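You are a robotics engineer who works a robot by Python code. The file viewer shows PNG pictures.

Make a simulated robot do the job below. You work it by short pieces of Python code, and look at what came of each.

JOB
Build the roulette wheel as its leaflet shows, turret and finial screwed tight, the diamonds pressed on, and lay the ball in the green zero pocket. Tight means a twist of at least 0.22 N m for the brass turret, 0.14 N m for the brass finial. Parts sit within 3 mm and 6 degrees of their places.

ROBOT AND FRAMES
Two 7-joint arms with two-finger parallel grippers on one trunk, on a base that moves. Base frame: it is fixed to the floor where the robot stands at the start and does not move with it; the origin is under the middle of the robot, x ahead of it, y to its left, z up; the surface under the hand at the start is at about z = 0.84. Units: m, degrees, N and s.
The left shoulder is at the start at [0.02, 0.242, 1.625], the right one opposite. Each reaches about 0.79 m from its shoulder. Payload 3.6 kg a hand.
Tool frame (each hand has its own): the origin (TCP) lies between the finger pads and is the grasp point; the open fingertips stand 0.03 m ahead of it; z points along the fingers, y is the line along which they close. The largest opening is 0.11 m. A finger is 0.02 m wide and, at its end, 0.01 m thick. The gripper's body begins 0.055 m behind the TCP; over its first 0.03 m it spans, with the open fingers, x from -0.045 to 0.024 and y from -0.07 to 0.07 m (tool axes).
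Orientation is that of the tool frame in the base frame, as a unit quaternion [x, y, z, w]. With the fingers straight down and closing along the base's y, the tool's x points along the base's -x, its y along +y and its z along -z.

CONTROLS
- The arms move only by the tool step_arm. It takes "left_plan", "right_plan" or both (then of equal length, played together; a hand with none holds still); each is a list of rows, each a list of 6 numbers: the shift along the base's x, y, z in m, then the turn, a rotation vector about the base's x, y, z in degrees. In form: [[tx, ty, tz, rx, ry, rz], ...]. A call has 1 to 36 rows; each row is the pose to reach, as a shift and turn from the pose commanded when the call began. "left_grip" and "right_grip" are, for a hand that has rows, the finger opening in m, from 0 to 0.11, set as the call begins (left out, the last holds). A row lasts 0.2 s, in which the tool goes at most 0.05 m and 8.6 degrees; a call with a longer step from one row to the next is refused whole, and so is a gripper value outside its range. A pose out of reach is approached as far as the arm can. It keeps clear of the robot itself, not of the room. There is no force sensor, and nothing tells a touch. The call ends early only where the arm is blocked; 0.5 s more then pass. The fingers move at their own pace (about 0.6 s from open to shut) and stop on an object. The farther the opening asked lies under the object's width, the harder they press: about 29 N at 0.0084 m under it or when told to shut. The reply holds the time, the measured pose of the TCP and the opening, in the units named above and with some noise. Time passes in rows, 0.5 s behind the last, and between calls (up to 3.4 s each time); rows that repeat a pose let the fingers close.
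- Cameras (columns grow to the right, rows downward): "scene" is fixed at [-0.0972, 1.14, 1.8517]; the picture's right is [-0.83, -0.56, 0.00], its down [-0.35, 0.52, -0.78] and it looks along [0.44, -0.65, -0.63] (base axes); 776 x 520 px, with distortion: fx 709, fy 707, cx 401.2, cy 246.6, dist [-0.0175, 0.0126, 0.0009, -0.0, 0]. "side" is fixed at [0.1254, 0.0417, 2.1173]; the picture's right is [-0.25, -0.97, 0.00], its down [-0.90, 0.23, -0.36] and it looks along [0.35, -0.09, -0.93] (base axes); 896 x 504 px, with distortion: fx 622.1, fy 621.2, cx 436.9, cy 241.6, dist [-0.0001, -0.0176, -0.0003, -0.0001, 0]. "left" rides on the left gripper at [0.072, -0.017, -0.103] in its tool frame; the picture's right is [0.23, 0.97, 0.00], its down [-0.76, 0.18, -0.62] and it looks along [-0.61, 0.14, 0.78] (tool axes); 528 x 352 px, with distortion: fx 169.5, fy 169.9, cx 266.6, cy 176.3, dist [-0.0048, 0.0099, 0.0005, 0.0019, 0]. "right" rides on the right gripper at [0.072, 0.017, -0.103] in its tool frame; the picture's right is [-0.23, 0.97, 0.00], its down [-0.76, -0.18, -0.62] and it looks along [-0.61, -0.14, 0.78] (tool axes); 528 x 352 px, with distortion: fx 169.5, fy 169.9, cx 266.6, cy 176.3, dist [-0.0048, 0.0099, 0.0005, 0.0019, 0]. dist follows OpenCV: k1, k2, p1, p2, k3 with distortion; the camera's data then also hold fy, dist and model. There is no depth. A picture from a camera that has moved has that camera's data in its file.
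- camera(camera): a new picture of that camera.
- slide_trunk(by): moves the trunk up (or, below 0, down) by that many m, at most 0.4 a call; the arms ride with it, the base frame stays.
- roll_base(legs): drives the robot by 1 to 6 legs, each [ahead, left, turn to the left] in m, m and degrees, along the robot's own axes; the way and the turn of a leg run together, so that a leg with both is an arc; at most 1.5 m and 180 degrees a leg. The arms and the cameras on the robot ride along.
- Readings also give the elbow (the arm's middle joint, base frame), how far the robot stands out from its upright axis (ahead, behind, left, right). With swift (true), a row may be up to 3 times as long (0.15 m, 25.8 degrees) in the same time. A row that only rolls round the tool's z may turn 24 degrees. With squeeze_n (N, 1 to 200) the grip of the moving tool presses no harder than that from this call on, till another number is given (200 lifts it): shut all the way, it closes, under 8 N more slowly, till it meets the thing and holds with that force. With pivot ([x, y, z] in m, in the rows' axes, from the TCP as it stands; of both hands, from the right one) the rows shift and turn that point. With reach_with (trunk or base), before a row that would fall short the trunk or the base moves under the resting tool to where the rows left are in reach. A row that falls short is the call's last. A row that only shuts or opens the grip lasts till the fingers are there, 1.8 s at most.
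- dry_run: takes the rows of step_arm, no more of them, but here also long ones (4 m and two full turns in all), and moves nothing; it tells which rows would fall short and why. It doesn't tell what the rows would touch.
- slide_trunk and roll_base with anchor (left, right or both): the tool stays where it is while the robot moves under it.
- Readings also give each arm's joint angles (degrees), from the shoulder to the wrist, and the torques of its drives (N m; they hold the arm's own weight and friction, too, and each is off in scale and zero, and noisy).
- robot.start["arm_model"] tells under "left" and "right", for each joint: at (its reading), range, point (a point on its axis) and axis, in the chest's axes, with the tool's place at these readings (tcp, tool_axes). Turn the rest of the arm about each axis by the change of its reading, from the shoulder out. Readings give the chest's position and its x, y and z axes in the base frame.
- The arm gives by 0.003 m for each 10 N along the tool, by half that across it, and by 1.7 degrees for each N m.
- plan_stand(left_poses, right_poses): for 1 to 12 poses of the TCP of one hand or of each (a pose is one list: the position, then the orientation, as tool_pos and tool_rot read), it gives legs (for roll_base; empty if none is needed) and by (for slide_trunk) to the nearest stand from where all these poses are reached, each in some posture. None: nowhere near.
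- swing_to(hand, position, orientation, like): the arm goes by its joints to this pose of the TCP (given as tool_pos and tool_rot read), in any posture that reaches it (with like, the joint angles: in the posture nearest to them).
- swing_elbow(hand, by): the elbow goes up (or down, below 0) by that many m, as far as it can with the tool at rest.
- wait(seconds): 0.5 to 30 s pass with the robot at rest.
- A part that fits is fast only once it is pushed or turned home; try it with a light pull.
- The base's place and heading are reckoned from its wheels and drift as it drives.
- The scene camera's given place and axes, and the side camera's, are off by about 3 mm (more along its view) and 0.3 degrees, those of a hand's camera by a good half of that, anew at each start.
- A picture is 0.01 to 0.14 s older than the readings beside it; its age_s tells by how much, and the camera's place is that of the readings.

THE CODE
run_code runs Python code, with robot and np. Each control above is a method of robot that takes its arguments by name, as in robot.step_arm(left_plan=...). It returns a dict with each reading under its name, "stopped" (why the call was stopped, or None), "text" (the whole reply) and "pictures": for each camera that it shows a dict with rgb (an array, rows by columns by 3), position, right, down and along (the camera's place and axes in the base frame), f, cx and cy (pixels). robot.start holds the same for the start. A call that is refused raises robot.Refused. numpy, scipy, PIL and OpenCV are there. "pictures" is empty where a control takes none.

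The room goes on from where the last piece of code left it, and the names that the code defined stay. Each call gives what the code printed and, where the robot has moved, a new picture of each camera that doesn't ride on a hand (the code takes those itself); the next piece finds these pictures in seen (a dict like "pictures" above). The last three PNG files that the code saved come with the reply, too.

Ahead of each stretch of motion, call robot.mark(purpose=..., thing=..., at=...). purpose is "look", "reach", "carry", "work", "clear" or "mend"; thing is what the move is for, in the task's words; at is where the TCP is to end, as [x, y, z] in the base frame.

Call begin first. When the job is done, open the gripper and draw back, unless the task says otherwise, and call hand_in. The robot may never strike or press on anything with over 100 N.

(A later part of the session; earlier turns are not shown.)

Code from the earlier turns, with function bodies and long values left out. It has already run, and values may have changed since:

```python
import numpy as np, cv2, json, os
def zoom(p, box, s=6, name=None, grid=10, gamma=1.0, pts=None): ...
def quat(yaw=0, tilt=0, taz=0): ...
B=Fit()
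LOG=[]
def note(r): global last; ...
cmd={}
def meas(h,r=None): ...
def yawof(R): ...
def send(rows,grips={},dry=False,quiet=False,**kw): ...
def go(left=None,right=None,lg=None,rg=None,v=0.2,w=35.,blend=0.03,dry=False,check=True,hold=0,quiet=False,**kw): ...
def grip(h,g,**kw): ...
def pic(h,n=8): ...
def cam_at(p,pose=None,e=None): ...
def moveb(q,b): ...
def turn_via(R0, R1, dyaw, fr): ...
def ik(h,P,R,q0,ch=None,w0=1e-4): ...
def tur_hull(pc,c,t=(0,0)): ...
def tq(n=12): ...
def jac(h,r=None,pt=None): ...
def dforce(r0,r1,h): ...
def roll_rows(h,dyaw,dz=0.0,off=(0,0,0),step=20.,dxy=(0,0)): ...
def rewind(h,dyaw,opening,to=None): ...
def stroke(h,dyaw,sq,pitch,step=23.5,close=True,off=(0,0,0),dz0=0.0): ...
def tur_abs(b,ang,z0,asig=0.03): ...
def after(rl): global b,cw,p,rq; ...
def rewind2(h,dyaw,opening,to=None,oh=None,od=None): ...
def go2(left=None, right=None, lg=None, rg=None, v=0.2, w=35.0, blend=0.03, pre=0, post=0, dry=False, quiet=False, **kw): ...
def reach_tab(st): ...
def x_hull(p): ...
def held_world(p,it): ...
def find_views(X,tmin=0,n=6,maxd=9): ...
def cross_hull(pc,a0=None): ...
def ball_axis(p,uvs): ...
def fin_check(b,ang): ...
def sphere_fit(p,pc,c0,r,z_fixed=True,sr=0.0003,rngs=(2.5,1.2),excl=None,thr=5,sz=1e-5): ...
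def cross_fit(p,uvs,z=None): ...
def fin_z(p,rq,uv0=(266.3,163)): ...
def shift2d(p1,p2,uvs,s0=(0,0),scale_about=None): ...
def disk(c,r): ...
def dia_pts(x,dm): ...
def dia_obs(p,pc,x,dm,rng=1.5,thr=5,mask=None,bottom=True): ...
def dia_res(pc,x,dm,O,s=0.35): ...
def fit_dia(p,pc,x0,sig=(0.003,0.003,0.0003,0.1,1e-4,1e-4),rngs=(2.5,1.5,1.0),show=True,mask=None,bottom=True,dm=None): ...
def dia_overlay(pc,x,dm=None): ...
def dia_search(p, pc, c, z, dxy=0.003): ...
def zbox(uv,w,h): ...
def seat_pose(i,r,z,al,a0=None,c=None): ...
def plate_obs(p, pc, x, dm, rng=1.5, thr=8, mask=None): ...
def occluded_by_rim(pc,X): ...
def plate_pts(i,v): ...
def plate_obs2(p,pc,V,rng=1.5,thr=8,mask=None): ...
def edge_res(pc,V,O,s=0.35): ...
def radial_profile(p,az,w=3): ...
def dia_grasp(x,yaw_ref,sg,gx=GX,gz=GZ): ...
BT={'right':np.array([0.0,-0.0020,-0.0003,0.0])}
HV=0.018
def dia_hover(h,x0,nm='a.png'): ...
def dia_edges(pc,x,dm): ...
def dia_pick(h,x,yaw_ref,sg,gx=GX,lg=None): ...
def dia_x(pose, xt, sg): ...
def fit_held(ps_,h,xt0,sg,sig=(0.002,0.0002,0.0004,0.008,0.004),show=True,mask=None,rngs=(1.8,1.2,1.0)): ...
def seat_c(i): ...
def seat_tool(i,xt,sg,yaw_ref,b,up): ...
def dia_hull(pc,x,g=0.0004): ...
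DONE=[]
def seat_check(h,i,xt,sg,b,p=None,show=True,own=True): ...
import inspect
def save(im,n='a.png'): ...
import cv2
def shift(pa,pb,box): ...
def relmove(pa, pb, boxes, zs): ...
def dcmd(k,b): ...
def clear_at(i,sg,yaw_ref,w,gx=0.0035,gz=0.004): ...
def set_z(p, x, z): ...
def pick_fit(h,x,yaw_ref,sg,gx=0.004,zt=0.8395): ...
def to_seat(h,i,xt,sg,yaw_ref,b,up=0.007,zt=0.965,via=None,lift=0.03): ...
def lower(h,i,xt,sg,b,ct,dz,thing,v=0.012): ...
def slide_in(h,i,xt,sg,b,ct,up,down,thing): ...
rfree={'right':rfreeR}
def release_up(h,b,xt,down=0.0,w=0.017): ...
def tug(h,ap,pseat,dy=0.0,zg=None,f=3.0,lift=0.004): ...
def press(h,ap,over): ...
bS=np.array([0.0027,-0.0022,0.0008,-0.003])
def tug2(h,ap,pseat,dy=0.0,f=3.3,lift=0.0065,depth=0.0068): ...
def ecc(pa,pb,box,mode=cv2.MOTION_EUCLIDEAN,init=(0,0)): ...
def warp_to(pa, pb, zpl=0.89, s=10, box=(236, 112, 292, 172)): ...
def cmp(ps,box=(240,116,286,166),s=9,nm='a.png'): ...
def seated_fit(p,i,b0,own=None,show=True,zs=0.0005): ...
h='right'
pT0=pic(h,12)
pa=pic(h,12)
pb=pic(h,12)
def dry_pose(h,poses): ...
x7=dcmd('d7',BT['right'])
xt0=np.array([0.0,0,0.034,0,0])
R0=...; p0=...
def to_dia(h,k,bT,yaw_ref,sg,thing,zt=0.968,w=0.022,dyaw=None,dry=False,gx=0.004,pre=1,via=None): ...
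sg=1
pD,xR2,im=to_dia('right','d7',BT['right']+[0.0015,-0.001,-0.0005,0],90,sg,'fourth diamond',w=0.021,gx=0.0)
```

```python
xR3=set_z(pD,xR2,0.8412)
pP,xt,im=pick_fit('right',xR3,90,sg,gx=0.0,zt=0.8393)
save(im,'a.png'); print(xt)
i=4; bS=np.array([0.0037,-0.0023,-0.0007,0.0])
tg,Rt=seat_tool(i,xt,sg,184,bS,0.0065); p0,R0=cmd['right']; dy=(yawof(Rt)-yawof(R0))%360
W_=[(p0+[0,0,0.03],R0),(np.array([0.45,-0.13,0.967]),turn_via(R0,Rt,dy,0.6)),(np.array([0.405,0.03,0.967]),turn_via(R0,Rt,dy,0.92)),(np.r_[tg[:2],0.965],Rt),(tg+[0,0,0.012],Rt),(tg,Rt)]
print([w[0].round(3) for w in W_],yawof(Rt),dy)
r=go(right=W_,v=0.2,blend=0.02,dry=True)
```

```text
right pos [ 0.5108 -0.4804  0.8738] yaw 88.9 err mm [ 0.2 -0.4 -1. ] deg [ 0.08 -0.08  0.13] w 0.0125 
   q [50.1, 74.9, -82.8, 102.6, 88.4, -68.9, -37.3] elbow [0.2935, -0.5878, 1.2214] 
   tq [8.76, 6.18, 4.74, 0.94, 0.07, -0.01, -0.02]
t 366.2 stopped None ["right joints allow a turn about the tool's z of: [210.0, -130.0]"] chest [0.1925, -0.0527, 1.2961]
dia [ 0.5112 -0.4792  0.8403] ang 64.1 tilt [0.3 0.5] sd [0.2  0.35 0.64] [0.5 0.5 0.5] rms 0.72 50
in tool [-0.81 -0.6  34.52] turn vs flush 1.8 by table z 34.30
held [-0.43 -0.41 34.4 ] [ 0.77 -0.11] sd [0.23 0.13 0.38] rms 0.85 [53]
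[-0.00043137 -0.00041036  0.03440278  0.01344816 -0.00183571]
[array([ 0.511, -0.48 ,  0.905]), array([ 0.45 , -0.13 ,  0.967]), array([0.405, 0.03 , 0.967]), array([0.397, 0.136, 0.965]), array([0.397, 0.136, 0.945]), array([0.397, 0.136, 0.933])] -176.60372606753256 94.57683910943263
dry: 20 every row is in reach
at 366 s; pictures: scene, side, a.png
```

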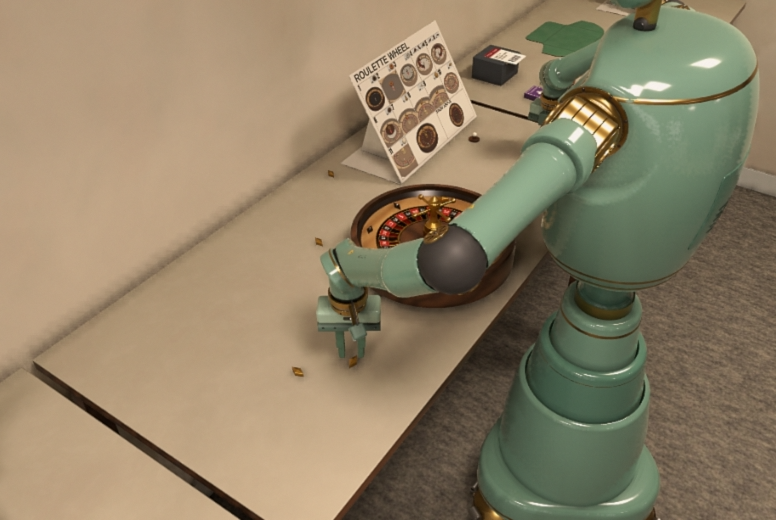

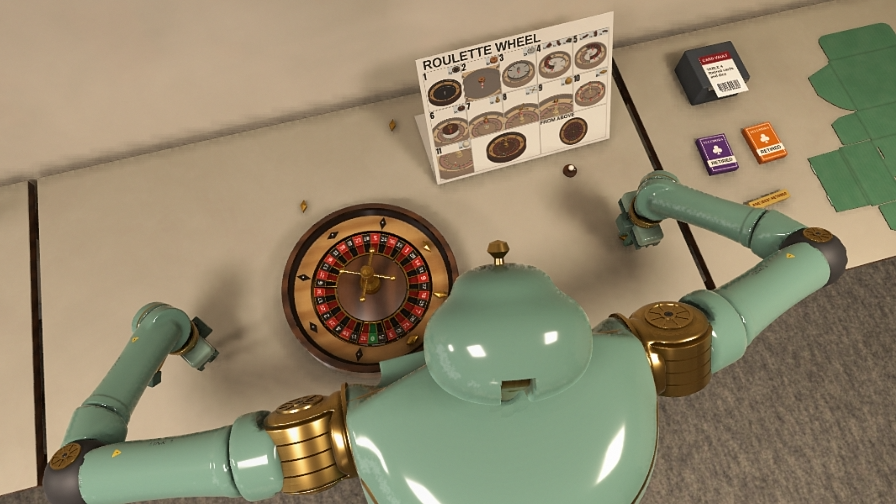

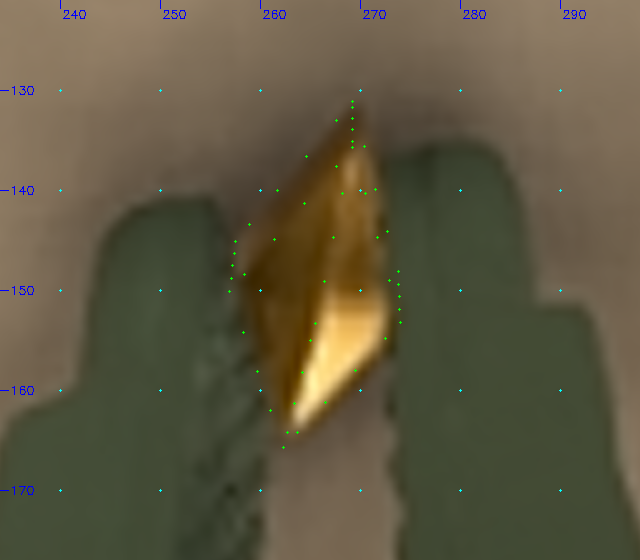

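```python
xt[1]=0.0001; xt[3]=0.003
tg,Rt=seat_tool(i,xt,sg,184,bS,0.0065); dy=(yawof(Rt)-yawof(R0))%360
W_=[(p0+[0,0,0.03],R0),(np.array([0.45,-0.13,0.967]),turn_via(R0,Rt,dy,0.6)),(np.array([0.405,0.03,0.967]),turn_via(R0,Rt,dy,0.92)),(np.r_[tg[:2],0.965],Rt),(tg+[0,0,0.012],Rt),(tg,Rt)]
robot.mark(purpose='carry',thing='fourth diamond to its peg',at=(tg-[0,0,0.0065]).round(4).tolist())
go(right=W_,v=0.2,blend=0.02)
rfree['right']=last
pH,bH,dg,dl,im=seat_check('right',i,xt,sg,bS)
xtb,Os=fit_held([pH],'right',xt,sg)
save(im,'a.png'); save(zoom(pH,(0,0,528,352),2,grid=None,gamma=0.7),'b.png')
```

```text
right pos [0.397  0.1356 0.9338] yaw -176.3 err mm [ 0.2 -0.6  0.5] deg [ 0.12 -0.11 -0.33] w 0.0125 
   q [58.3, -21.7, -96.3, 79.9, 92.6, -111.6, -44.4] elbow [0.4377, -0.1525, 1.1337] 
   tq [9.91, -7.66, 4.87, 3.43, 0.12, -0.01, -0.01]
t 370.7 stopped None ["right joints allow a turn about the tool's z of: [210.0, -120.0]"] chest [0.193, -0.0517, 1.2963]
b [ 3.96 -2.5   0.15 -2.93] rotor -177.0 tilt [-0.09  0.08] 
  diamond-seat global [0.38 0.16 7.35] local [ 0.15 -0.16] n 15 sd [0.26 0.27] | tool axes: global [ 0.39 -0.13] local [0.14 0.17] yaw -0.2
held [-0.31 -0.24 34.24] [ 0.58 -0.15] sd [0.22 0.1  0.37] rms 0.87 [68]
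at 371 s; pictures: scene, side, a.png, b.png
```

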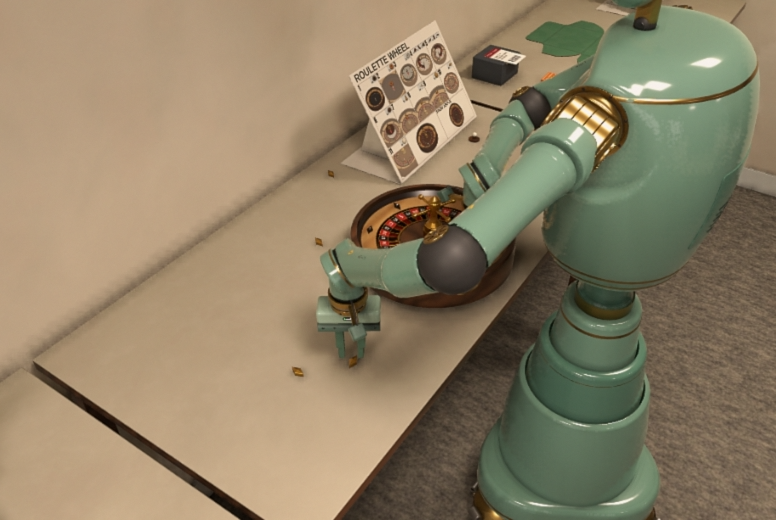

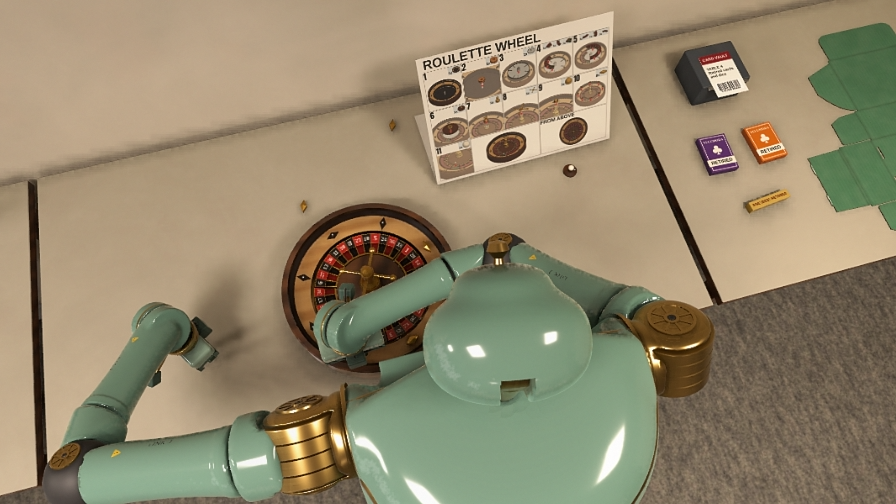

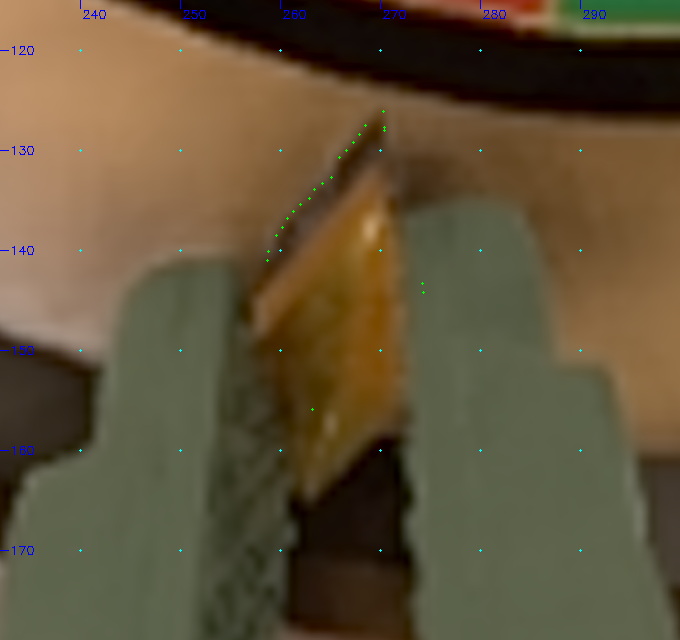

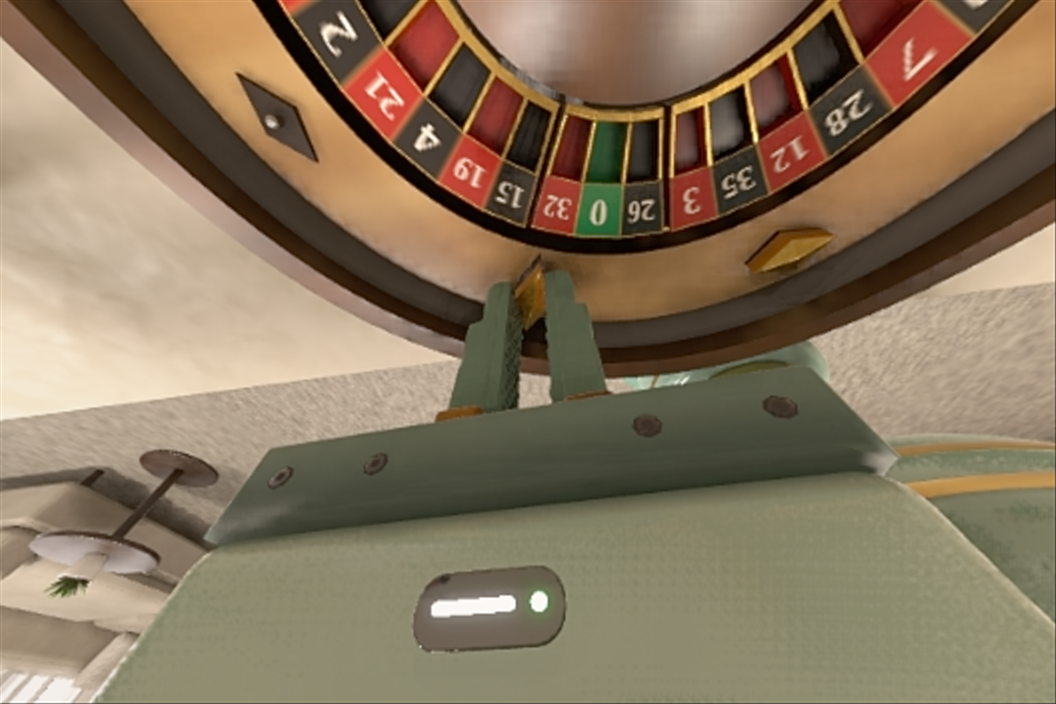

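```python
pGreen=pH
pL,b2,dg,dl,im=lower('right',i,xt,sg,bH,(-0.25,0.1),7.0,'fourth diamond onto its peg')
save(im,'a.png')
```

```text
right pos [0.3963 0.1356 0.9255] yaw -176.1 err mm [-0.3 -0.4 -0.8] deg [ 0.11  0.12 -0.1 ] w 0.0125 
   q [57.4, -21.7, -96.6, 79.0, 91.4, -110.5, -45.6] elbow [0.4356, -0.1501, 1.1251] 
   tq [9.65, -6.57, 4.29, 2.59, -0.37, -0.2, -0.08]
t 372.2 stopped None ["right joints allow a turn about the tool's z of: [220.0, -120.0]"] chest [0.1927, -0.0515, 1.2962]
err change [-0.45757422  0.11717398 -1.3       ] force [ 1.9  0.9 -3.5]
b [ 3.95 -2.46 -0.07 -3.88] rotor -176.9 tilt [0.06 0.15] 
  diamond-seat global [0.13 0.3  0.13] local [0.13 0.3 ] n 0 sd None | tool axes: global [ 0.15 -0.29] local [ 0.15 -0.29] yaw -0.2
at 372 s; pictures: scene, side, a.png
```

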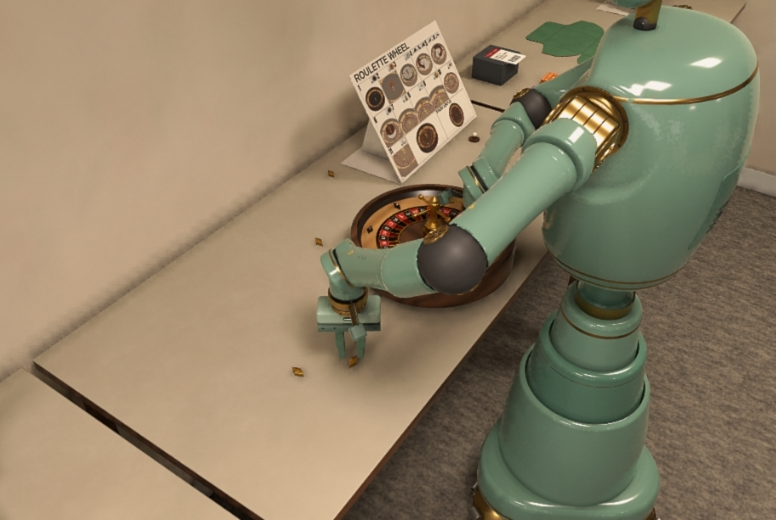

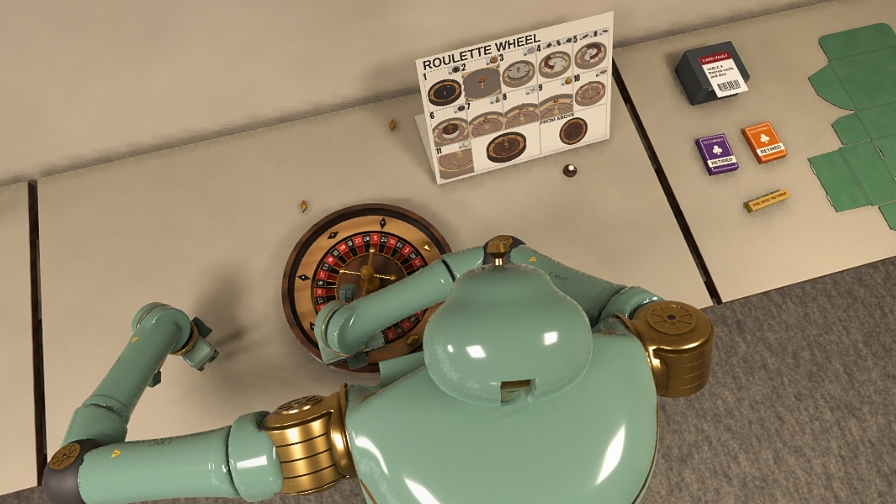

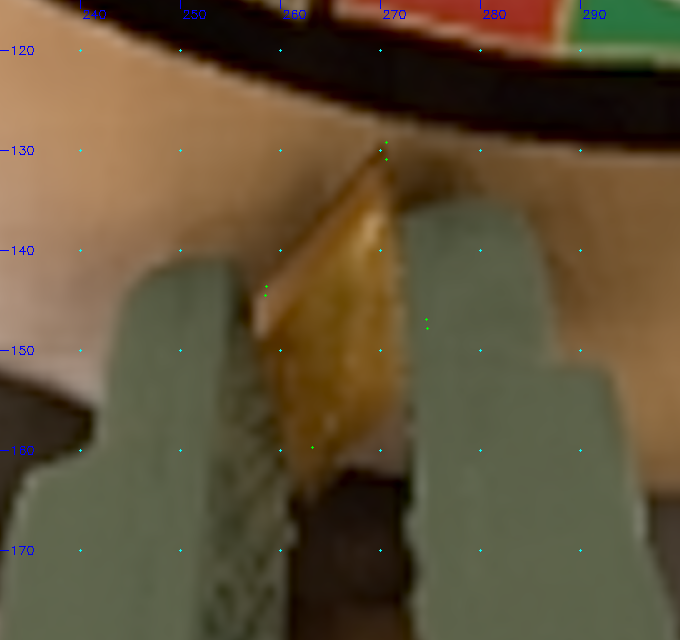

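```python
def press_and_try(h,i,b,xt,w=0.017,over=0.019,w2=None):
    mseat=meas(h)[0].copy(); Rs=cmd[h][1]; e0=mseat-cmd[h][0]
    ap,pseat=release_up(h,b,xt,w=w)
    pA=pic(h,10)
    press(h,ap,over); blocked=bool(last['stopped']); pB=pic(h,10); print('top at',meas(h)[0].round(4),'blocked',blocked)
    if not blocked: go(**{h:[(ap,Rs)]},v=0.05,quiet=True)
    g=mseat.copy() if blocked else pseat.copy(); g[2]=(meas(h)[0][2] if blocked else ap[2])-0.0068
    robot.mark(purpose='work',thing='try the diamond with a light pull',at=(g+[0,0,0.003]).round(4).tolist())
    p0,R0=cmd[h]
    go2(**{h:[(np.r_[g[:2],p0[2]],Rs),(g,Rs)],h[0]+'g':w2 or w},v=0.03,pre=1,blend=0.001); p0_=pic(h,12)
    grip(h,0.0,squeeze_n=1.5); pa=pic(h,12)
    go(**{h:[(g+[0,0,0.003],Rs)]},v=0.015); pb=pic(h,12)
    return pA,pB,p0_,pa,pb
pA,pB,pT0,pa,pb=press_and_try('right',i,b2,xt,w=0.0175,w2=0.0185)
cmpboxes=[(263,130,273,142),(259,140,271,153),(260,154,271,167)]
cmp([pT0,pa,pb],box=(242,120,288,172))
```

```text
right pos [0.3974 0.1382 0.9338] yaw -176.0 err mm [ 1.3  2.3 20.2] deg [ 0.35 -0.22  0.02] w 0.0001 
   q [58.4, -22.0, -96.2, 79.4, 92.3, -111.2, -45.0] elbow [0.4393, -0.1503, 1.1296] 
   tq [8.11, -6.96, 3.4, 2.64, 0.39, 0.1, -0.04]
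t 375.7 stopped stopped in row 7 (right hand): the arm was blocked; the commanded pose is now the measured one ["right joints allow a turn about the tool's z of: [210.0, -120.0]", 'stopped in row 7 (right hand): the arm was blocked; the commanded pose is now the measured one'] chest [0.1928, -0.0521, 1.2959]
!!! SHORT
re-synced
force [-1.4 -0.4 -3.7]
top at [0.3974 0.1382 0.9338] blocked True
right pos [0.3972 0.1341 0.9243] yaw -176.0 err mm [ 0.9 -1.5 -2.7] deg [0.11 0.   0.02] w 0.0179 
   q [57.6, -21.5, -96.7, 79.1, 91.6, -110.5, -45.7] elbow [0.4365, -0.1518, 1.1255] 
   tq [9.55, -8.43, 4.68, 3.02, 0.01, 0.09, -0.02]
t 377.1 stopped None ["right joints allow a turn about the tool's z of: [210.0, -120.0]"] chest [0.193, -0.0517, 1.2962]
right pos [0.3959 0.1346 0.9261] yaw -176.0 err mm [-0.4 -1.  -0.9] deg [0.23 0.12 0.02] w 0.0131 
   q [57.5, -21.5, -96.7, 79.3, 91.4, -110.3, -45.8] elbow [0.4343, -0.1536, 1.1288] 
   tq [8.76, -7.11, 3.88, 2.53, 0.33, -0.33, -0.02]
t 377.8 stopped None ["right joints allow a turn about the tool's z of: [210.0, -120.0]"] chest [0.193, -0.0512, 1.2963]
right pos [0.3963 0.135  0.9276] yaw -175.9 err mm [-0.  -0.6 -2.4] deg [0.23 0.01 0.13] w 0.0133 
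   q [57.8, -21.7, -96.9, 79.3, 91.7, -110.7, -45.3] elbow [0.438, -0.1548, 1.1281] 
   tq [10.43, -7.41, 4.88, 3.25, 0.35, -0.44, 0.05]
t 378.8 stopped None ["right joints allow a turn about the tool's z of: [210.0, -120.0]"] chest [0.1931, -0.0512, 1.2962]
code220:14: RuntimeWarning: invalid value encountered in cast
  P=np.c_[c[0]+r*np.cos(tt),c[1]+r*np.sin(tt),np.full(len(tt),z)]; return proj(pc,P).astype(np.int32)
world shift at the diamond [ 1.2  -0.77] cc 0.9975
    patch (263, 130, 273, 142) [-0.27  0.01] in hand [ 0.97 -0.73]
    patch (259, 140, 271, 153) [ 0.18 -0.19] in hand [ 1.35 -0.94]
    patch (260, 154, 271, 167) [ 0.05 -0.32] in hand [ 1.18 -0.87]
world shift at the diamond [ 1.17 -1.62] cc 0.9964
    patch (263, 130, 273, 142) [ 0.15 -0.27] in hand [ 13.73 -10.55]
    patch (259, 140, 271, 153) [ 0.64 -0.98] in hand [ 1.9  -2.49]
    patch (260, 154, 271, 167) [-0.06 -0.17] in hand [ 0.98 -1.63]
at 379 s; pictures: scene, side, a.png
```

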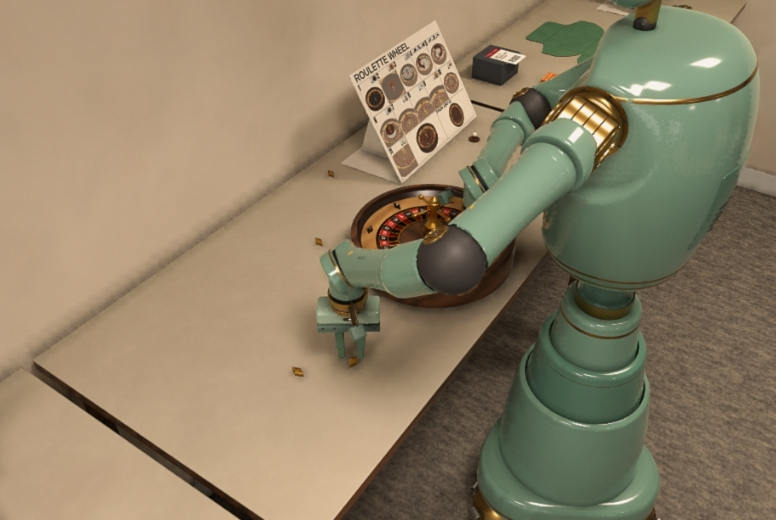

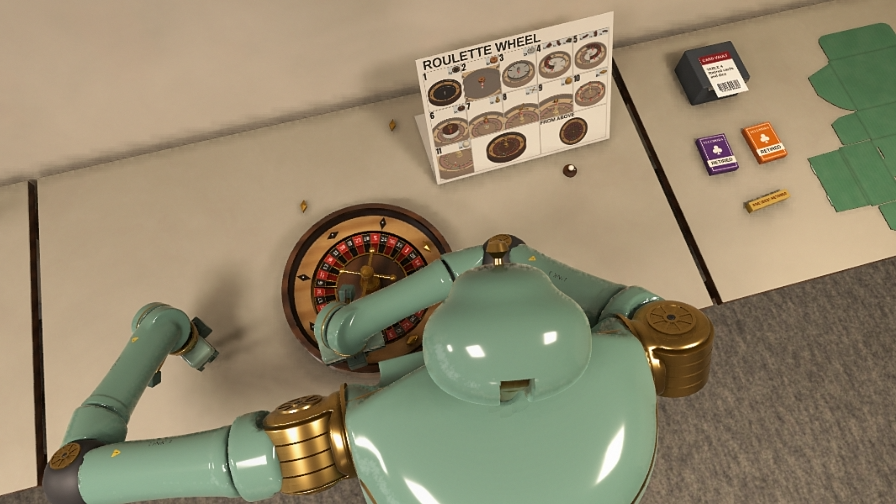

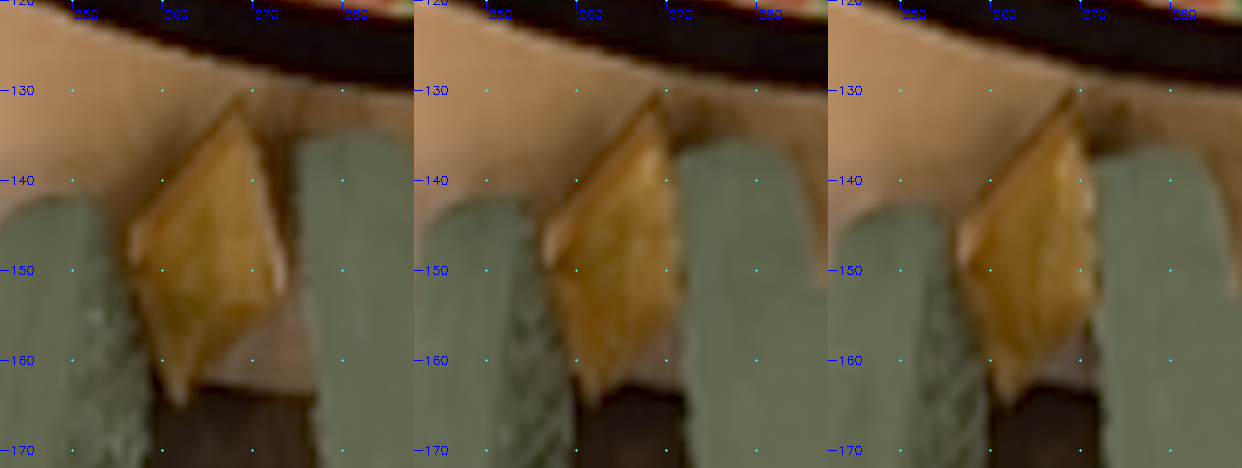

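```python
h='right'; p0,R0=cmd[h]
robot.mark(purpose='clear',thing='slide off the pressed diamond',at=(p0+[0,0,0.006]).round(4).tolist())
go(right=[(p0+[0,0.0008,0.006],R0)],v=0.02); pc3=pic(h,10)
save(np.hstack([zoom(pp,(242,116,288,172),9,grid=10,gamma=0.65) for pp in (pb,pc3)]),'a.png')
```

```text
right pos [0.3959 0.1358 0.9342] yaw -176.0 err mm [-0.4 -0.6 -1.8] deg [-0.11 -0.12  0.02] w 0.0134 
   q [58.6, -22.0, -96.5, 79.7, 93.1, -111.7, -44.4] elbow [0.4384, -0.1531, 1.1316] 
   tq [9.59, -8.48, 4.79, 2.83, 0.02, -0.01, 0.0]
t 379.9 stopped None ["right joints allow a turn about the tool's z of: [210.0, -120.0]"] chest [0.193, -0.0517, 1.2963]
at 380 s; pictures: scene, side, a.png
```

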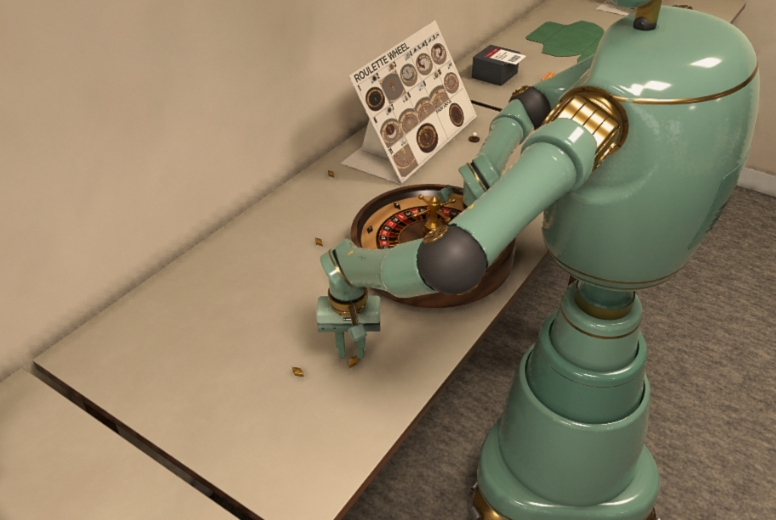

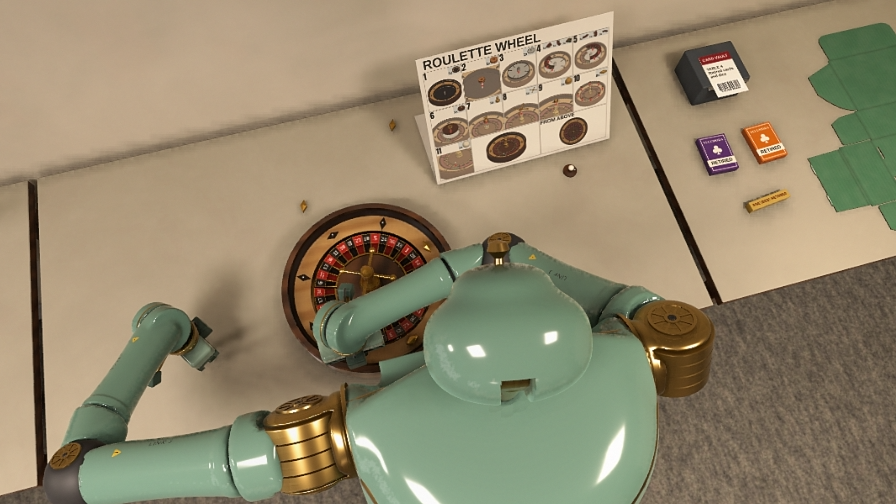

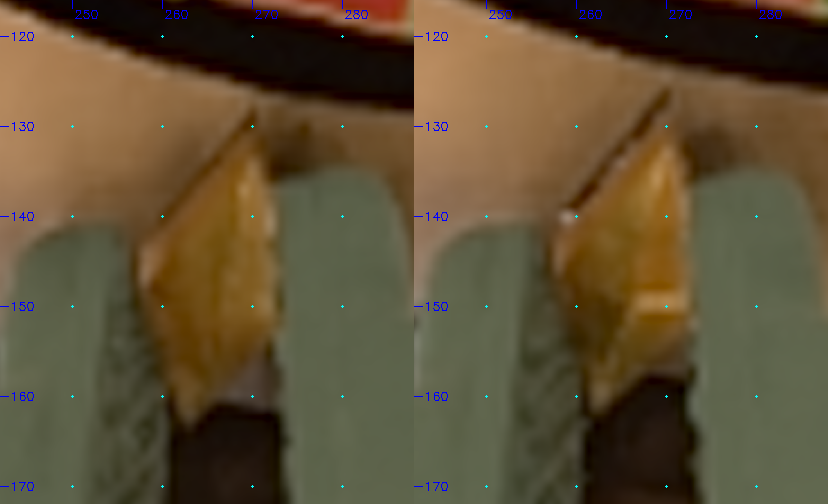

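```python
def warp_to(pa,pb,zpl=0.890,s=10,box=(236,112,292,172)):
    A=cv2.cvtColor(np.float32(pa['rgbf']),cv2.COLOR_RGB2GRAY); Bm=cv2.cvtColor(np.float32(pb['rgbf']),cv2.COLOR_RGB2GRAY)
    pc=pa.get('cam') or moveb(cam_at(pa),np.array([0.003,-0.002,0,0]))
    u,v=np.meshgrid(np.arange(528.),np.arange(352.)); 
    xn=(u-pc['cx'])/pc['f']; yn=(v-pc['cy'])/pc['f']; d=xn[...,None]*np.array(pc['right'])+yn[...,None]*np.array(pc['down'])+np.array(pc['along'])
    t=(0.888-pc['position'][2])/np.minimum(d[...,2],-1e-6); X=np.array(pc['position'])+d*t[...,None]; r=np.hypot(X[...,0]-B.v['bc'][0],X[...,1]-B.v['bc'][1])
    m=((r>0.099)&(r<0.158)&(np.hypot(u-265,v-142)<95)).astype(np.uint8)
    cv2.fillPoly(m,[np.array([[236,138],[250,116],[292,116],[296,150],[308,200],[222,210]])],0); cv2.fillPoly(m,[np.array([[100,275],[130,218],[405,178],[460,230],[528,352],[0,352]])],0)
    M=np.eye(3,dtype=np.float32); cc,M=cv2.findTransformECC(A,Bm,M,cv2.MOTION_HOMOGRAPHY,(3,300,1e-8),m,3)
    return M,cc
cmpboxes=[(263,130,273,142),(253,141,262,152)]
cmp([pL,pA,pT0,pa,pb,pc3],box=(252,124,278,170),s=9)
```

```text
world shift at the diamond [-0.22 -4.09] cc 0.9942
    patch (263, 130, 273, 142) [ 0.14 -0.39] in hand [-0.39 -4.08]
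    patch (253, 141, 262, 152) -
world shift at the diamond [-1.28  0.81] cc 0.9978
    patch (263, 130, 273, 142) [ 0.46 -0.28] in hand [-0.85  0.5 ]
    patch (253, 141, 262, 152) [0.15 0.38] in hand [-1.14  1.08]
world shift at the diamond [-0.05  0.34] cc 0.9990
    patch (263, 130, 273, 142) [ 0.21 -0.36] in hand [ 0.15 -0.16]
    patch (253, 141, 262, 152) [ 0.29 -0.41] in hand [ 0.12 -0.06]
world shift at the diamond [-0.15 -0.88] cc 0.9981
    patch (263, 130, 273, 142) [ 0.7  -0.47] in hand [ 0.53 -1.24]
    patch (253, 141, 262, 152) [0.16 0.13] in hand [ 0.04 -0.73]
world shift at the diamond [-0.18 -3.92] cc 0.9942
    patch (263, 130, 273, 142) [0.68 0.36] in hand [ 0.29 -3.26]
    patch (253, 141, 262, 152) [0.02 1.44] in hand [ 0.2  -2.74]
at 380 s; pictures: a.png
```

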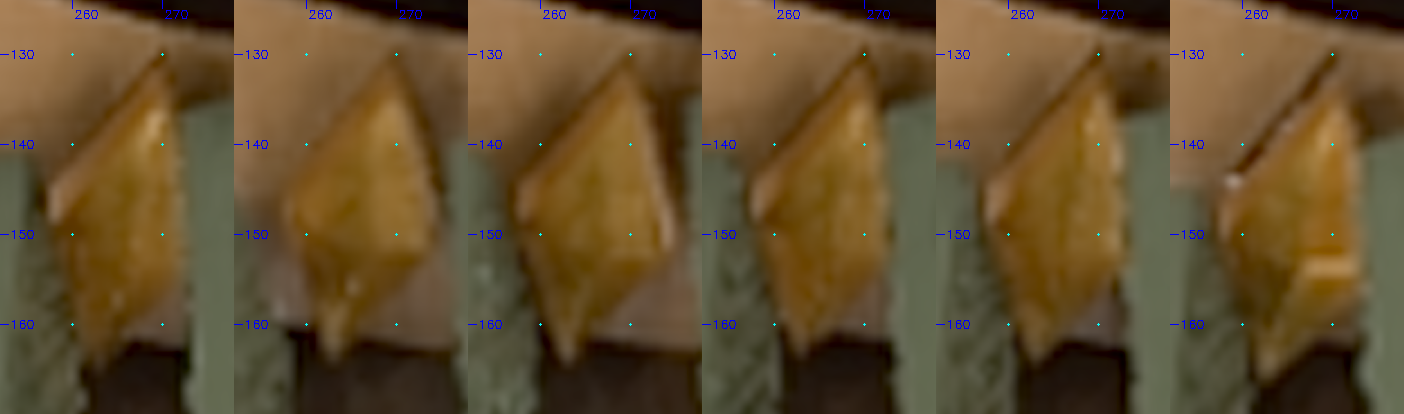

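```python
xt9,Os=fit_held([pc3],'right',np.array([0.0,0.0001,0.0385,0,0]),sg,sig=(0.002,0.0002,0.0007,0.008,0.05))
pH,bH2,dg,dl,im=seat_check('right',4,xt9,sg,b2+[0,-0.001,-0.002,0],p=pc3)
save(im,'a.png')
for L in LOG[-12:]: print({k:L[k] for k in L if k in('t','right_tool_pos','right_gripper_width','right_joint torques')} if isinstance(L,dict) else L)
```

```text
held [ 0.43 -0.29 37.61] [-0.14  0.4 ] sd [0.33 0.12 0.57] rms 0.97 [64]
b [ 4.47 -2.7  -1.42 -0.5 ] rotor -176.7 tilt [-0.05  0.08] 
  diamond-seat global [1.08 0.34 5.27] local [0.93 0.2 ] n 0 sd None | tool axes: global [ 1.1  -0.26] local [ 0.94 -0.14] yaw -0.3
{'t': 360.2, 'right_tool_pos': [0.3962, 0.0309, 0.9291], 'right_gripper_width': 0.0131, 'right_joint torques': [10.97, -5.36, 5.17, 3.13, 0.1, -0.09, 0.01]}
{'t': 364.6, 'right_tool_pos': [0.5094, -0.48, 0.8899], 'right_gripper_width': 0.0213, 'right_joint torques': [8.69, 6.76, 4.77, 1.34, -0.01, -0.02, 0.01]}
{'t': 365.6, 'right_tool_pos': [0.512, -0.4805, 0.8726], 'right_gripper_width': 0.0213, 'right_joint torques': [8.3, 6.58, 4.71, 1.22, 0.0, 0.07, 0.03]}
{'t': 366.2, 'right_tool_pos': [0.5108, -0.4804, 0.8738], 'right_gripper_width': 0.0125, 'right_joint torques': [8.76, 6.18, 4.74, 0.94, 0.07, -0.01, -0.02]}
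{'t': 370.7, 'right_tool_pos': [0.397, 0.1356, 0.9338], 'right_gripper_width': 0.0125, 'right_joint torques': [9.91, -7.66, 4.87, 3.43, 0.12, -0.01, -0.01]}
{'t': 372.2, 'right_tool_pos': [0.3963, 0.1356, 0.9255], 'right_gripper_width': 0.0125, 'right_joint torques': [9.65, -6.57, 4.29, 2.59, -0.37, -0.2, -0.08]}
{'t': 373.5, 'right_tool_pos': [0.3977, 0.1356, 0.9366], 'right_gripper_width': 0.0177, 'right_joint torques': [9.99, -7.54, 4.52, 2.69, 0.11, -0.01, -0.04]}
{'t': 375.7, 'right_tool_pos': [0.3974, 0.1382, 0.9338], 'right_gripper_width': 0.0001, 'right_joint torques': [8.11, -6.96, 3.4, 2.64, 0.39, 0.1, -0.04]}
{'t': 377.1, 'right_tool_pos': [0.3972, 0.1341, 0.9243], 'right_gripper_width': 0.0179, 'right_joint torques': [9.55, -8.43, 4.68, 3.02, 0.01, 0.09, -0.02]}
{'t': 377.8, 'right_tool_pos': [0.3959, 0.1346, 0.9261], 'right_gripper_width': 0.0131, 'right_joint torques': [8.76, -7.11, 3.88, 2.53, 0.33, -0.33, -0.02]}
{'t': 378.8, 'right_tool_pos': [0.3963, 0.135, 0.9276], 'right_gripper_width': 0.0133, 'right_joint torques': [10.43, -7.41, 4.88, 3.25, 0.35, -0.44, 0.05]}
{'t': 379.9, 'right_tool_pos': [0.3959, 0.1358, 0.9342], 'right_gripper_width': 0.0134, 'right_joint torques': [9.59, -8.48, 4.79, 2.83, 0.02, -0.01, 0.0]}
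at 380 s; pictures: a.png
```

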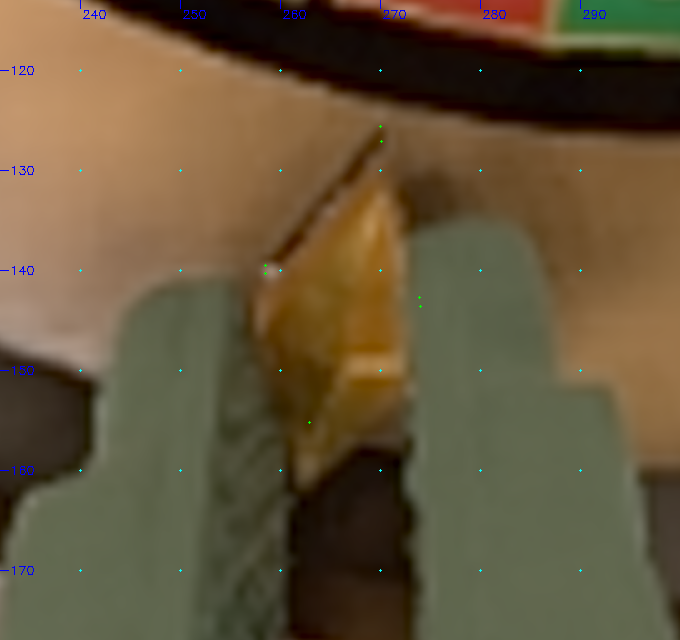

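```python
def latF(h,r=None,ref=(0.06,0.02)):
    r=r or last; J=jac(h,r,pt=cmd[h][0]+cmd[h][1].apply([0,0,0.028])); d=np.array(r[h+'_joint torques'])[4:6]-ref
    f=np.linalg.solve(J[:2,4:6].T,d); return cmd[h][1].inv().apply([*f,0])[:2].round(2)   # force of the hand on the thing, tool axes
for L in LOG[-7:]: print(L['t'],latF('right',L) if 'chest position' in L else None)
p0,R0=cmd[h]; c=R0.apply([-0.0007,0.0001,0]); e=p0+c+[0,0,-0.0085]
robot.mark(purpose='mend',thing='set the fourth diamond back on its peg',at=e.round(4).tolist())
go(right=[(p0+c+[0,0,-0.0003],R0),(e,R0)],v=0.012,blend=0.0005); print(latF(h))
pJ0=pic(h,12); cmp([pL,pJ0],box=(252,124,278,170),s=12)
```

```text
372.2 [ 2.05 -0.29]
373.5 [-0.17  0.4 ]
375.7 [-1.43  0.82]
377.1 [ 0.14 -0.68]
377.8 [-0.79  3.5 ]
378.8 [-0.74  4.32]
379.9 [0.19 0.03]
right pos [0.3957 0.1354 0.9279] yaw -176.0 err mm [ 0.1 -0.9  0.4] deg [-0.11 -0.12  0.02] w 0.0133 
   q [57.9, -22.0, -96.9, 78.9, 92.0, -110.8, -45.2] elbow [0.4347, -0.1521, 1.1326] 
   tq [8.62, -7.07, 3.33, 2.3, -0.19, 0.1, -0.05]
t 381.6 stopped None ["right joints allow a turn about the tool's z of: [210.0, -120.0]"] chest [0.1928, -0.0523, 1.2966]
[ 0.93 -1.51]
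world shift at the diamond [-0.23 -1.43] cc 0.9965
    patch (263, 130, 273, 142) [ 0.59 -0.37] in hand [ 0.34 -1.87]
    patch (253, 141, 262, 152) [-0.16 -0.29] in hand [ 0.41 -1.9 ]
at 382 s; pictures: scene, side, a.png
```

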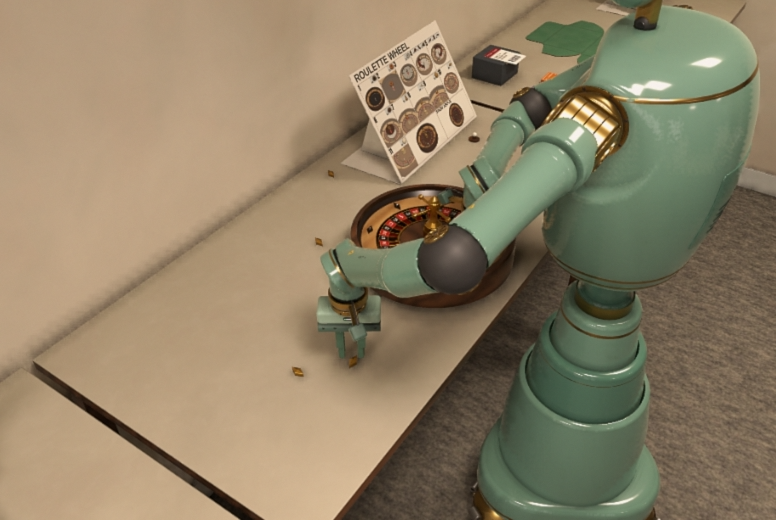

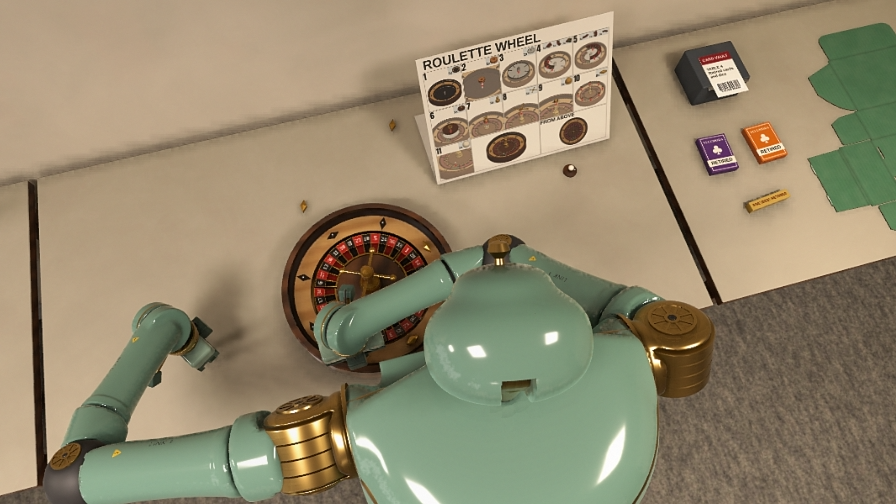

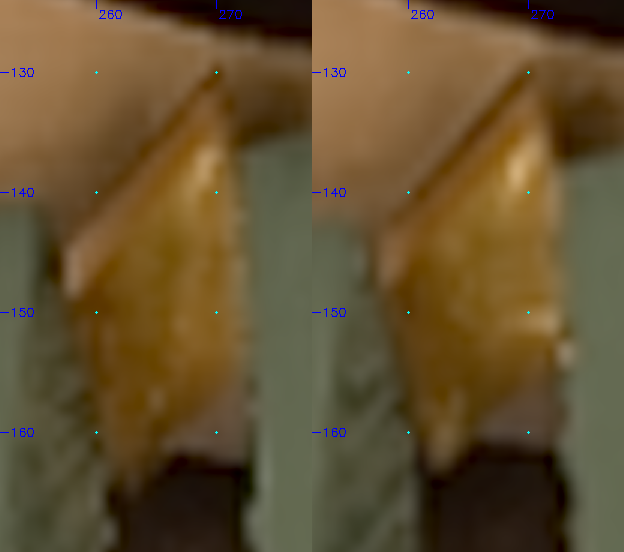

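```python
def loadF(h,r,r0,show=False):
    P,R=meas(h,r); J=jac(h,r,pt=P+R.apply([0.002,0,0.027])); d=np.array(r[h+'_joint torques'])-r0[h+'_joint torques']; w=1/np.array([.6,.6,.4,.4,.05,.05,.04])
    if show: print((J[:3].T@R.as_matrix()).round(3))
    return R.inv().apply(np.linalg.lstsq(J[:3].T*w[:,None],d*w,rcond=None)[0]).round(1)
LG={L['t']:L for L in LOG if 'right_joint torques' in L}
ts=sorted(LG); 
for t0,ta,tb in [(279.7,267,280),(284.1,284,297),(304.9,305,326),(333.5,334,361),(370.7,371,382)]:
    r0=LG[min(ts,key=lambda t:abs(t-t0))]; print('ref',r0['t']); loadF('right',r0,r0,True)
    for t in ts:
        if ta<=t<=tb: print('   ',t,LG[t]['right_gripper_width'],LG[t]['right_tool_pos'][2],loadF('right',LG[t],r0))
```

```text
ref 279.7
[[ 0.021 -0.383 -0.26 ]
 [ 0.419 -0.197  0.113]
 [-0.205 -0.207 -0.271]
 [-0.116  0.266 -0.138]
 [ 0.017  0.216 -0.002]
 [-0.147  0.118  0.   ]
 [-0.002  0.001  0.   ]]
    267.6 0.0125 0.9274 [-1.1 -0.5  2.7]
    268.9 0.0125 0.9258 [-0.2  0.3  7. ]
    269.9 0.0125 0.9257 [-0.9  0.6 13.6]
    270.8 0.0125 0.9257 [ 1.1  1.5 -1.5]
    271.6 0.0125 0.9272 [0.1 0.6 0.6]
    272.9 0.0125 0.9254 [-1.2  1.9 20.6]
    274.2 0.0125 0.9272 [ 1.3  1.8 -0.6]
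    275.5 0.0125 0.9226 [-1.1  0.1 28. ]
    276.3 0.0125 0.9229 [2.2 1.4 1.4]
    277.8 0.0133 0.9257 [1.4 0.8 0.3]
    278.7 0.0173 0.9262 [-0.4 -0.1  1.5]
    279.7 0.0173 0.9373 [0. 0. 0.]
ref 284.1
[[ 0.022 -0.384 -0.264]
 [ 0.421 -0.198  0.113]
 [-0.206 -0.204 -0.272]
 [-0.117  0.267 -0.136]
 [ 0.017  0.217  0.   ]
 [-0.148  0.118  0.001]
 [-0.     0.002  0.   ]]
    284.1 0.017 0.9354 [0. 0. 0.]
    285.3 0.017 0.9239 [-0.7 -0.1  1.4]
    285.8 0.0132 0.9229 [ 0.8 -1.7  0.2]
    286.8 0.0133 0.926 [-0.3 -2.4 -1.2]
    296.6 0.0132 0.9269 [-0.7 -2.1 -4.8]
ref 304.9
[[-0.26  -0.289 -0.372]
 [ 0.218 -0.501  0.098]
 [-0.262  0.015 -0.286]
 [ 0.032  0.313 -0.108]
 [ 0.107  0.189 -0.001]
 [-0.093  0.165  0.001]
 [ 0.     0.001 -0.   ]]
    305.9 0.0127 0.9301 [-1.1 -0.4  6.1]
    307.3 0.0127 0.9279 [ 0.1 -0.3  0.3]
    307.8 0.0127 0.927 [-0.3 -0.6  0.4]
    309.5 0.0169 0.9367 [ 1.  -0.3 -0.7]
    310.9 0.0001 0.9327 [-1.7  0.6 18.9]
    312.0 0.0001 0.9337 [ 0.5 -0.3 -0.5]
    313.3 0.0169 0.9261 [0.5 0.2 3.6]
    314.3 0.0132 0.9247 [2.2 0.5 1.5]
    315.3 0.0132 0.9298 [ 0.4  1.4 -1.9]
    316.2 0.0133 0.9263 [0.6 2.  3.8]
    317.4 0.0175 0.9383 [ 0.9 -0.3 -0.7]
    319.3 0.0 0.9335 [-5.8  2.8 37.9]
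    320.7 0.0 0.9363 [ 0.4 -0.1 -0.5]
    321.9 0.0169 0.9265 [-1.  -0.4  5.1]
    323.0 0.0131 0.9247 [2.4 0.4 1.1]
    324.1 0.0132 0.9277 [ 0.   1.6 -3.4]
    325.4 0.0002 0.9334 [1.2 1.3 3.3]
ref 333.5
[[-0.018 -0.389 -0.19 ]
 [ 0.349 -0.294  0.168]
 [-0.24  -0.133 -0.266]
 [-0.037  0.273 -0.151]
 [ 0.083  0.199  0.001]
 [-0.095  0.161  0.002]
 [ 0.002  0.002 -0.   ]]
    334.7 0.0129 0.9258 [-1.6 -1.5 -0. ]
    335.8 0.0167 0.9383 [ 0.9  0.1 -1.4]
    337.6 0.0002 0.9332 [-4.1 -0.4 38.8]
    339.0 0.0002 0.9357 [ 0.1 -0.  -0.4]
    340.9 0.0169 0.926 [ 3.1 -0.1  2.8]
    342.1 0.0134 0.9257 [1.3 1.3 0.4]
    343.0 0.0134 0.9325 [ 0.9  0.2 -1.4]
    344.4 0.0134 0.9255 [ 0.1 -0.5 -0.8]
    345.7 0.0161 0.9379 [ 1.   0.1 -1.5]
    347.3 0.0002 0.9328 [-0.7  0.3 23.6]
    348.4 0.0002 0.9352 [ 1.5  0.1 -1.7]
    349.7 0.017 0.9261 [ 0.3 -0.1  0. ]
    351.1 0.0133 0.9271 [ 1.  -0.2  0.1]
    352.3 0.0133 0.9281 [ 0.  -1.1 -1.8]
    353.2 0.0134 0.9262 [-1.4 -1.3  3. ]
    354.3 0.0163 0.937 [ 1.   0.1 -0.2]
    356.5 0.0002 0.9335 [ 2.1 -0.1  3.6]
    357.5 0.0166 0.9348 [ 1.   0.1 -1.8]
    358.7 0.0166 0.9272 [ 0.2  0.1 -0.4]
    359.2 0.0131 0.9271 [ 0.9  0.4 -0.1]
    360.2 0.0131 0.9291 [ 1.4 -0.2 -2.6]
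ref 370.7
[[ 0.388  0.024 -0.186]
 [ 0.324  0.4    0.249]
 [ 0.101 -0.188 -0.255]
 [-0.255 -0.106 -0.16 ]
 [-0.213  0.035  0.002]
 [-0.134 -0.129  0.001]
 [-0.     0.002 -0.   ]]
    372.2 0.0125 0.9255 [ 2.2 -0.7  3.5]
    373.5 0.0177 0.9366 [ 0.1 -0.1  1.7]
    375.7 0.0001 0.9338 [-1.2  0.3  5.4]
    377.1 0.0179 0.9243 [ 0.3 -1.2  1.3]
    377.8 0.0131 0.9261 [-0.5  2.8  1.9]
    378.8 0.0133 0.9276 [-0.5  3.7 -2.9]
    379.9 0.0134 0.9342 [ 0.4 -0.5  0.7]
    381.6 0.0133 0.9279 [ 1.1 -2.   7. ]
at 382 s; pictures: none, as the robot has not moved
```

```python
r370=LG[370.7]
p0,R0=cmd[h]; c=R0.apply([-0.0001,0.0004,0])
robot.mark(purpose='work',thing='try the diamond with a light pull',at=(p0+c+[0,0,0.003]).round(4).tolist())
send({h:[[0,0,0,0,0,0],[*c,0,0,0]]},{h:0.017}); pT0=pic(h,12); r_open=last; print(loadF(h,last,r370))
grip(h,0.0,squeeze_n=1.2); pa=pic(h,12); Fc=loadF(h,last,r370); print('closed',Fc)
cmp([pJ0,pT0,pa],box=(252,124,278,170),s=12)
```

```text
right pos [0.3959 0.1347 0.9247] yaw -176.0 err mm [ 0.4 -1.1 -2.8] deg [0.11 0.   0.02] w 0.0178 
   q [57.6, -21.8, -96.9, 79.0, 91.6, -110.4, -45.7] elbow [0.4358, -0.1542, 1.1287] 
   tq [9.24, -7.55, 4.9, 3.19, -0.01, 0.05, -0.04]
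t 382.8 stopped None ["right joints allow a turn about the tool's z of: [210.0, -120.0]"] chest [0.192, -0.0516, 1.296]
[ 0.5 -0.9  1.4]
right pos [0.3951 0.1347 0.9256] yaw -175.9 err mm [-0.4 -1.1 -1.9] deg [0.11 0.23 0.13] w 0.0135 
   q [57.6, -21.7, -96.8, 79.0, 91.7, -110.3, -45.7] elbow [0.4358, -0.1542, 1.1287] 
   tq [9.79, -6.28, 4.59, 2.21, -0.34, -0.43, -0.07]
t 383.9 stopped None ["right joints allow a turn about the tool's z of: [210.0, -120.0]"] chest [0.1917, -0.0515, 1.2961]
closed [2.3 0.9 2.2]
world shift at the diamond [-0.29  1.76] cc 0.9965
    patch (263, 130, 273, 142) [-0.12 -0.05] in hand [-0.4  1.7]
    patch (253, 141, 262, 152) [-0.68  2.6 ] in hand [-14.37   1.92]
world shift at the diamond [0.07 0.92] cc 0.9971
    patch (263, 130, 273, 142) [ 0.08 -0.16] in hand [0.2  0.67]
    patch (253, 141, 262, 152) [-0.22 -0.11] in hand [-0.2   0.81]
at 384 s; pictures: scene, side, a.png
```

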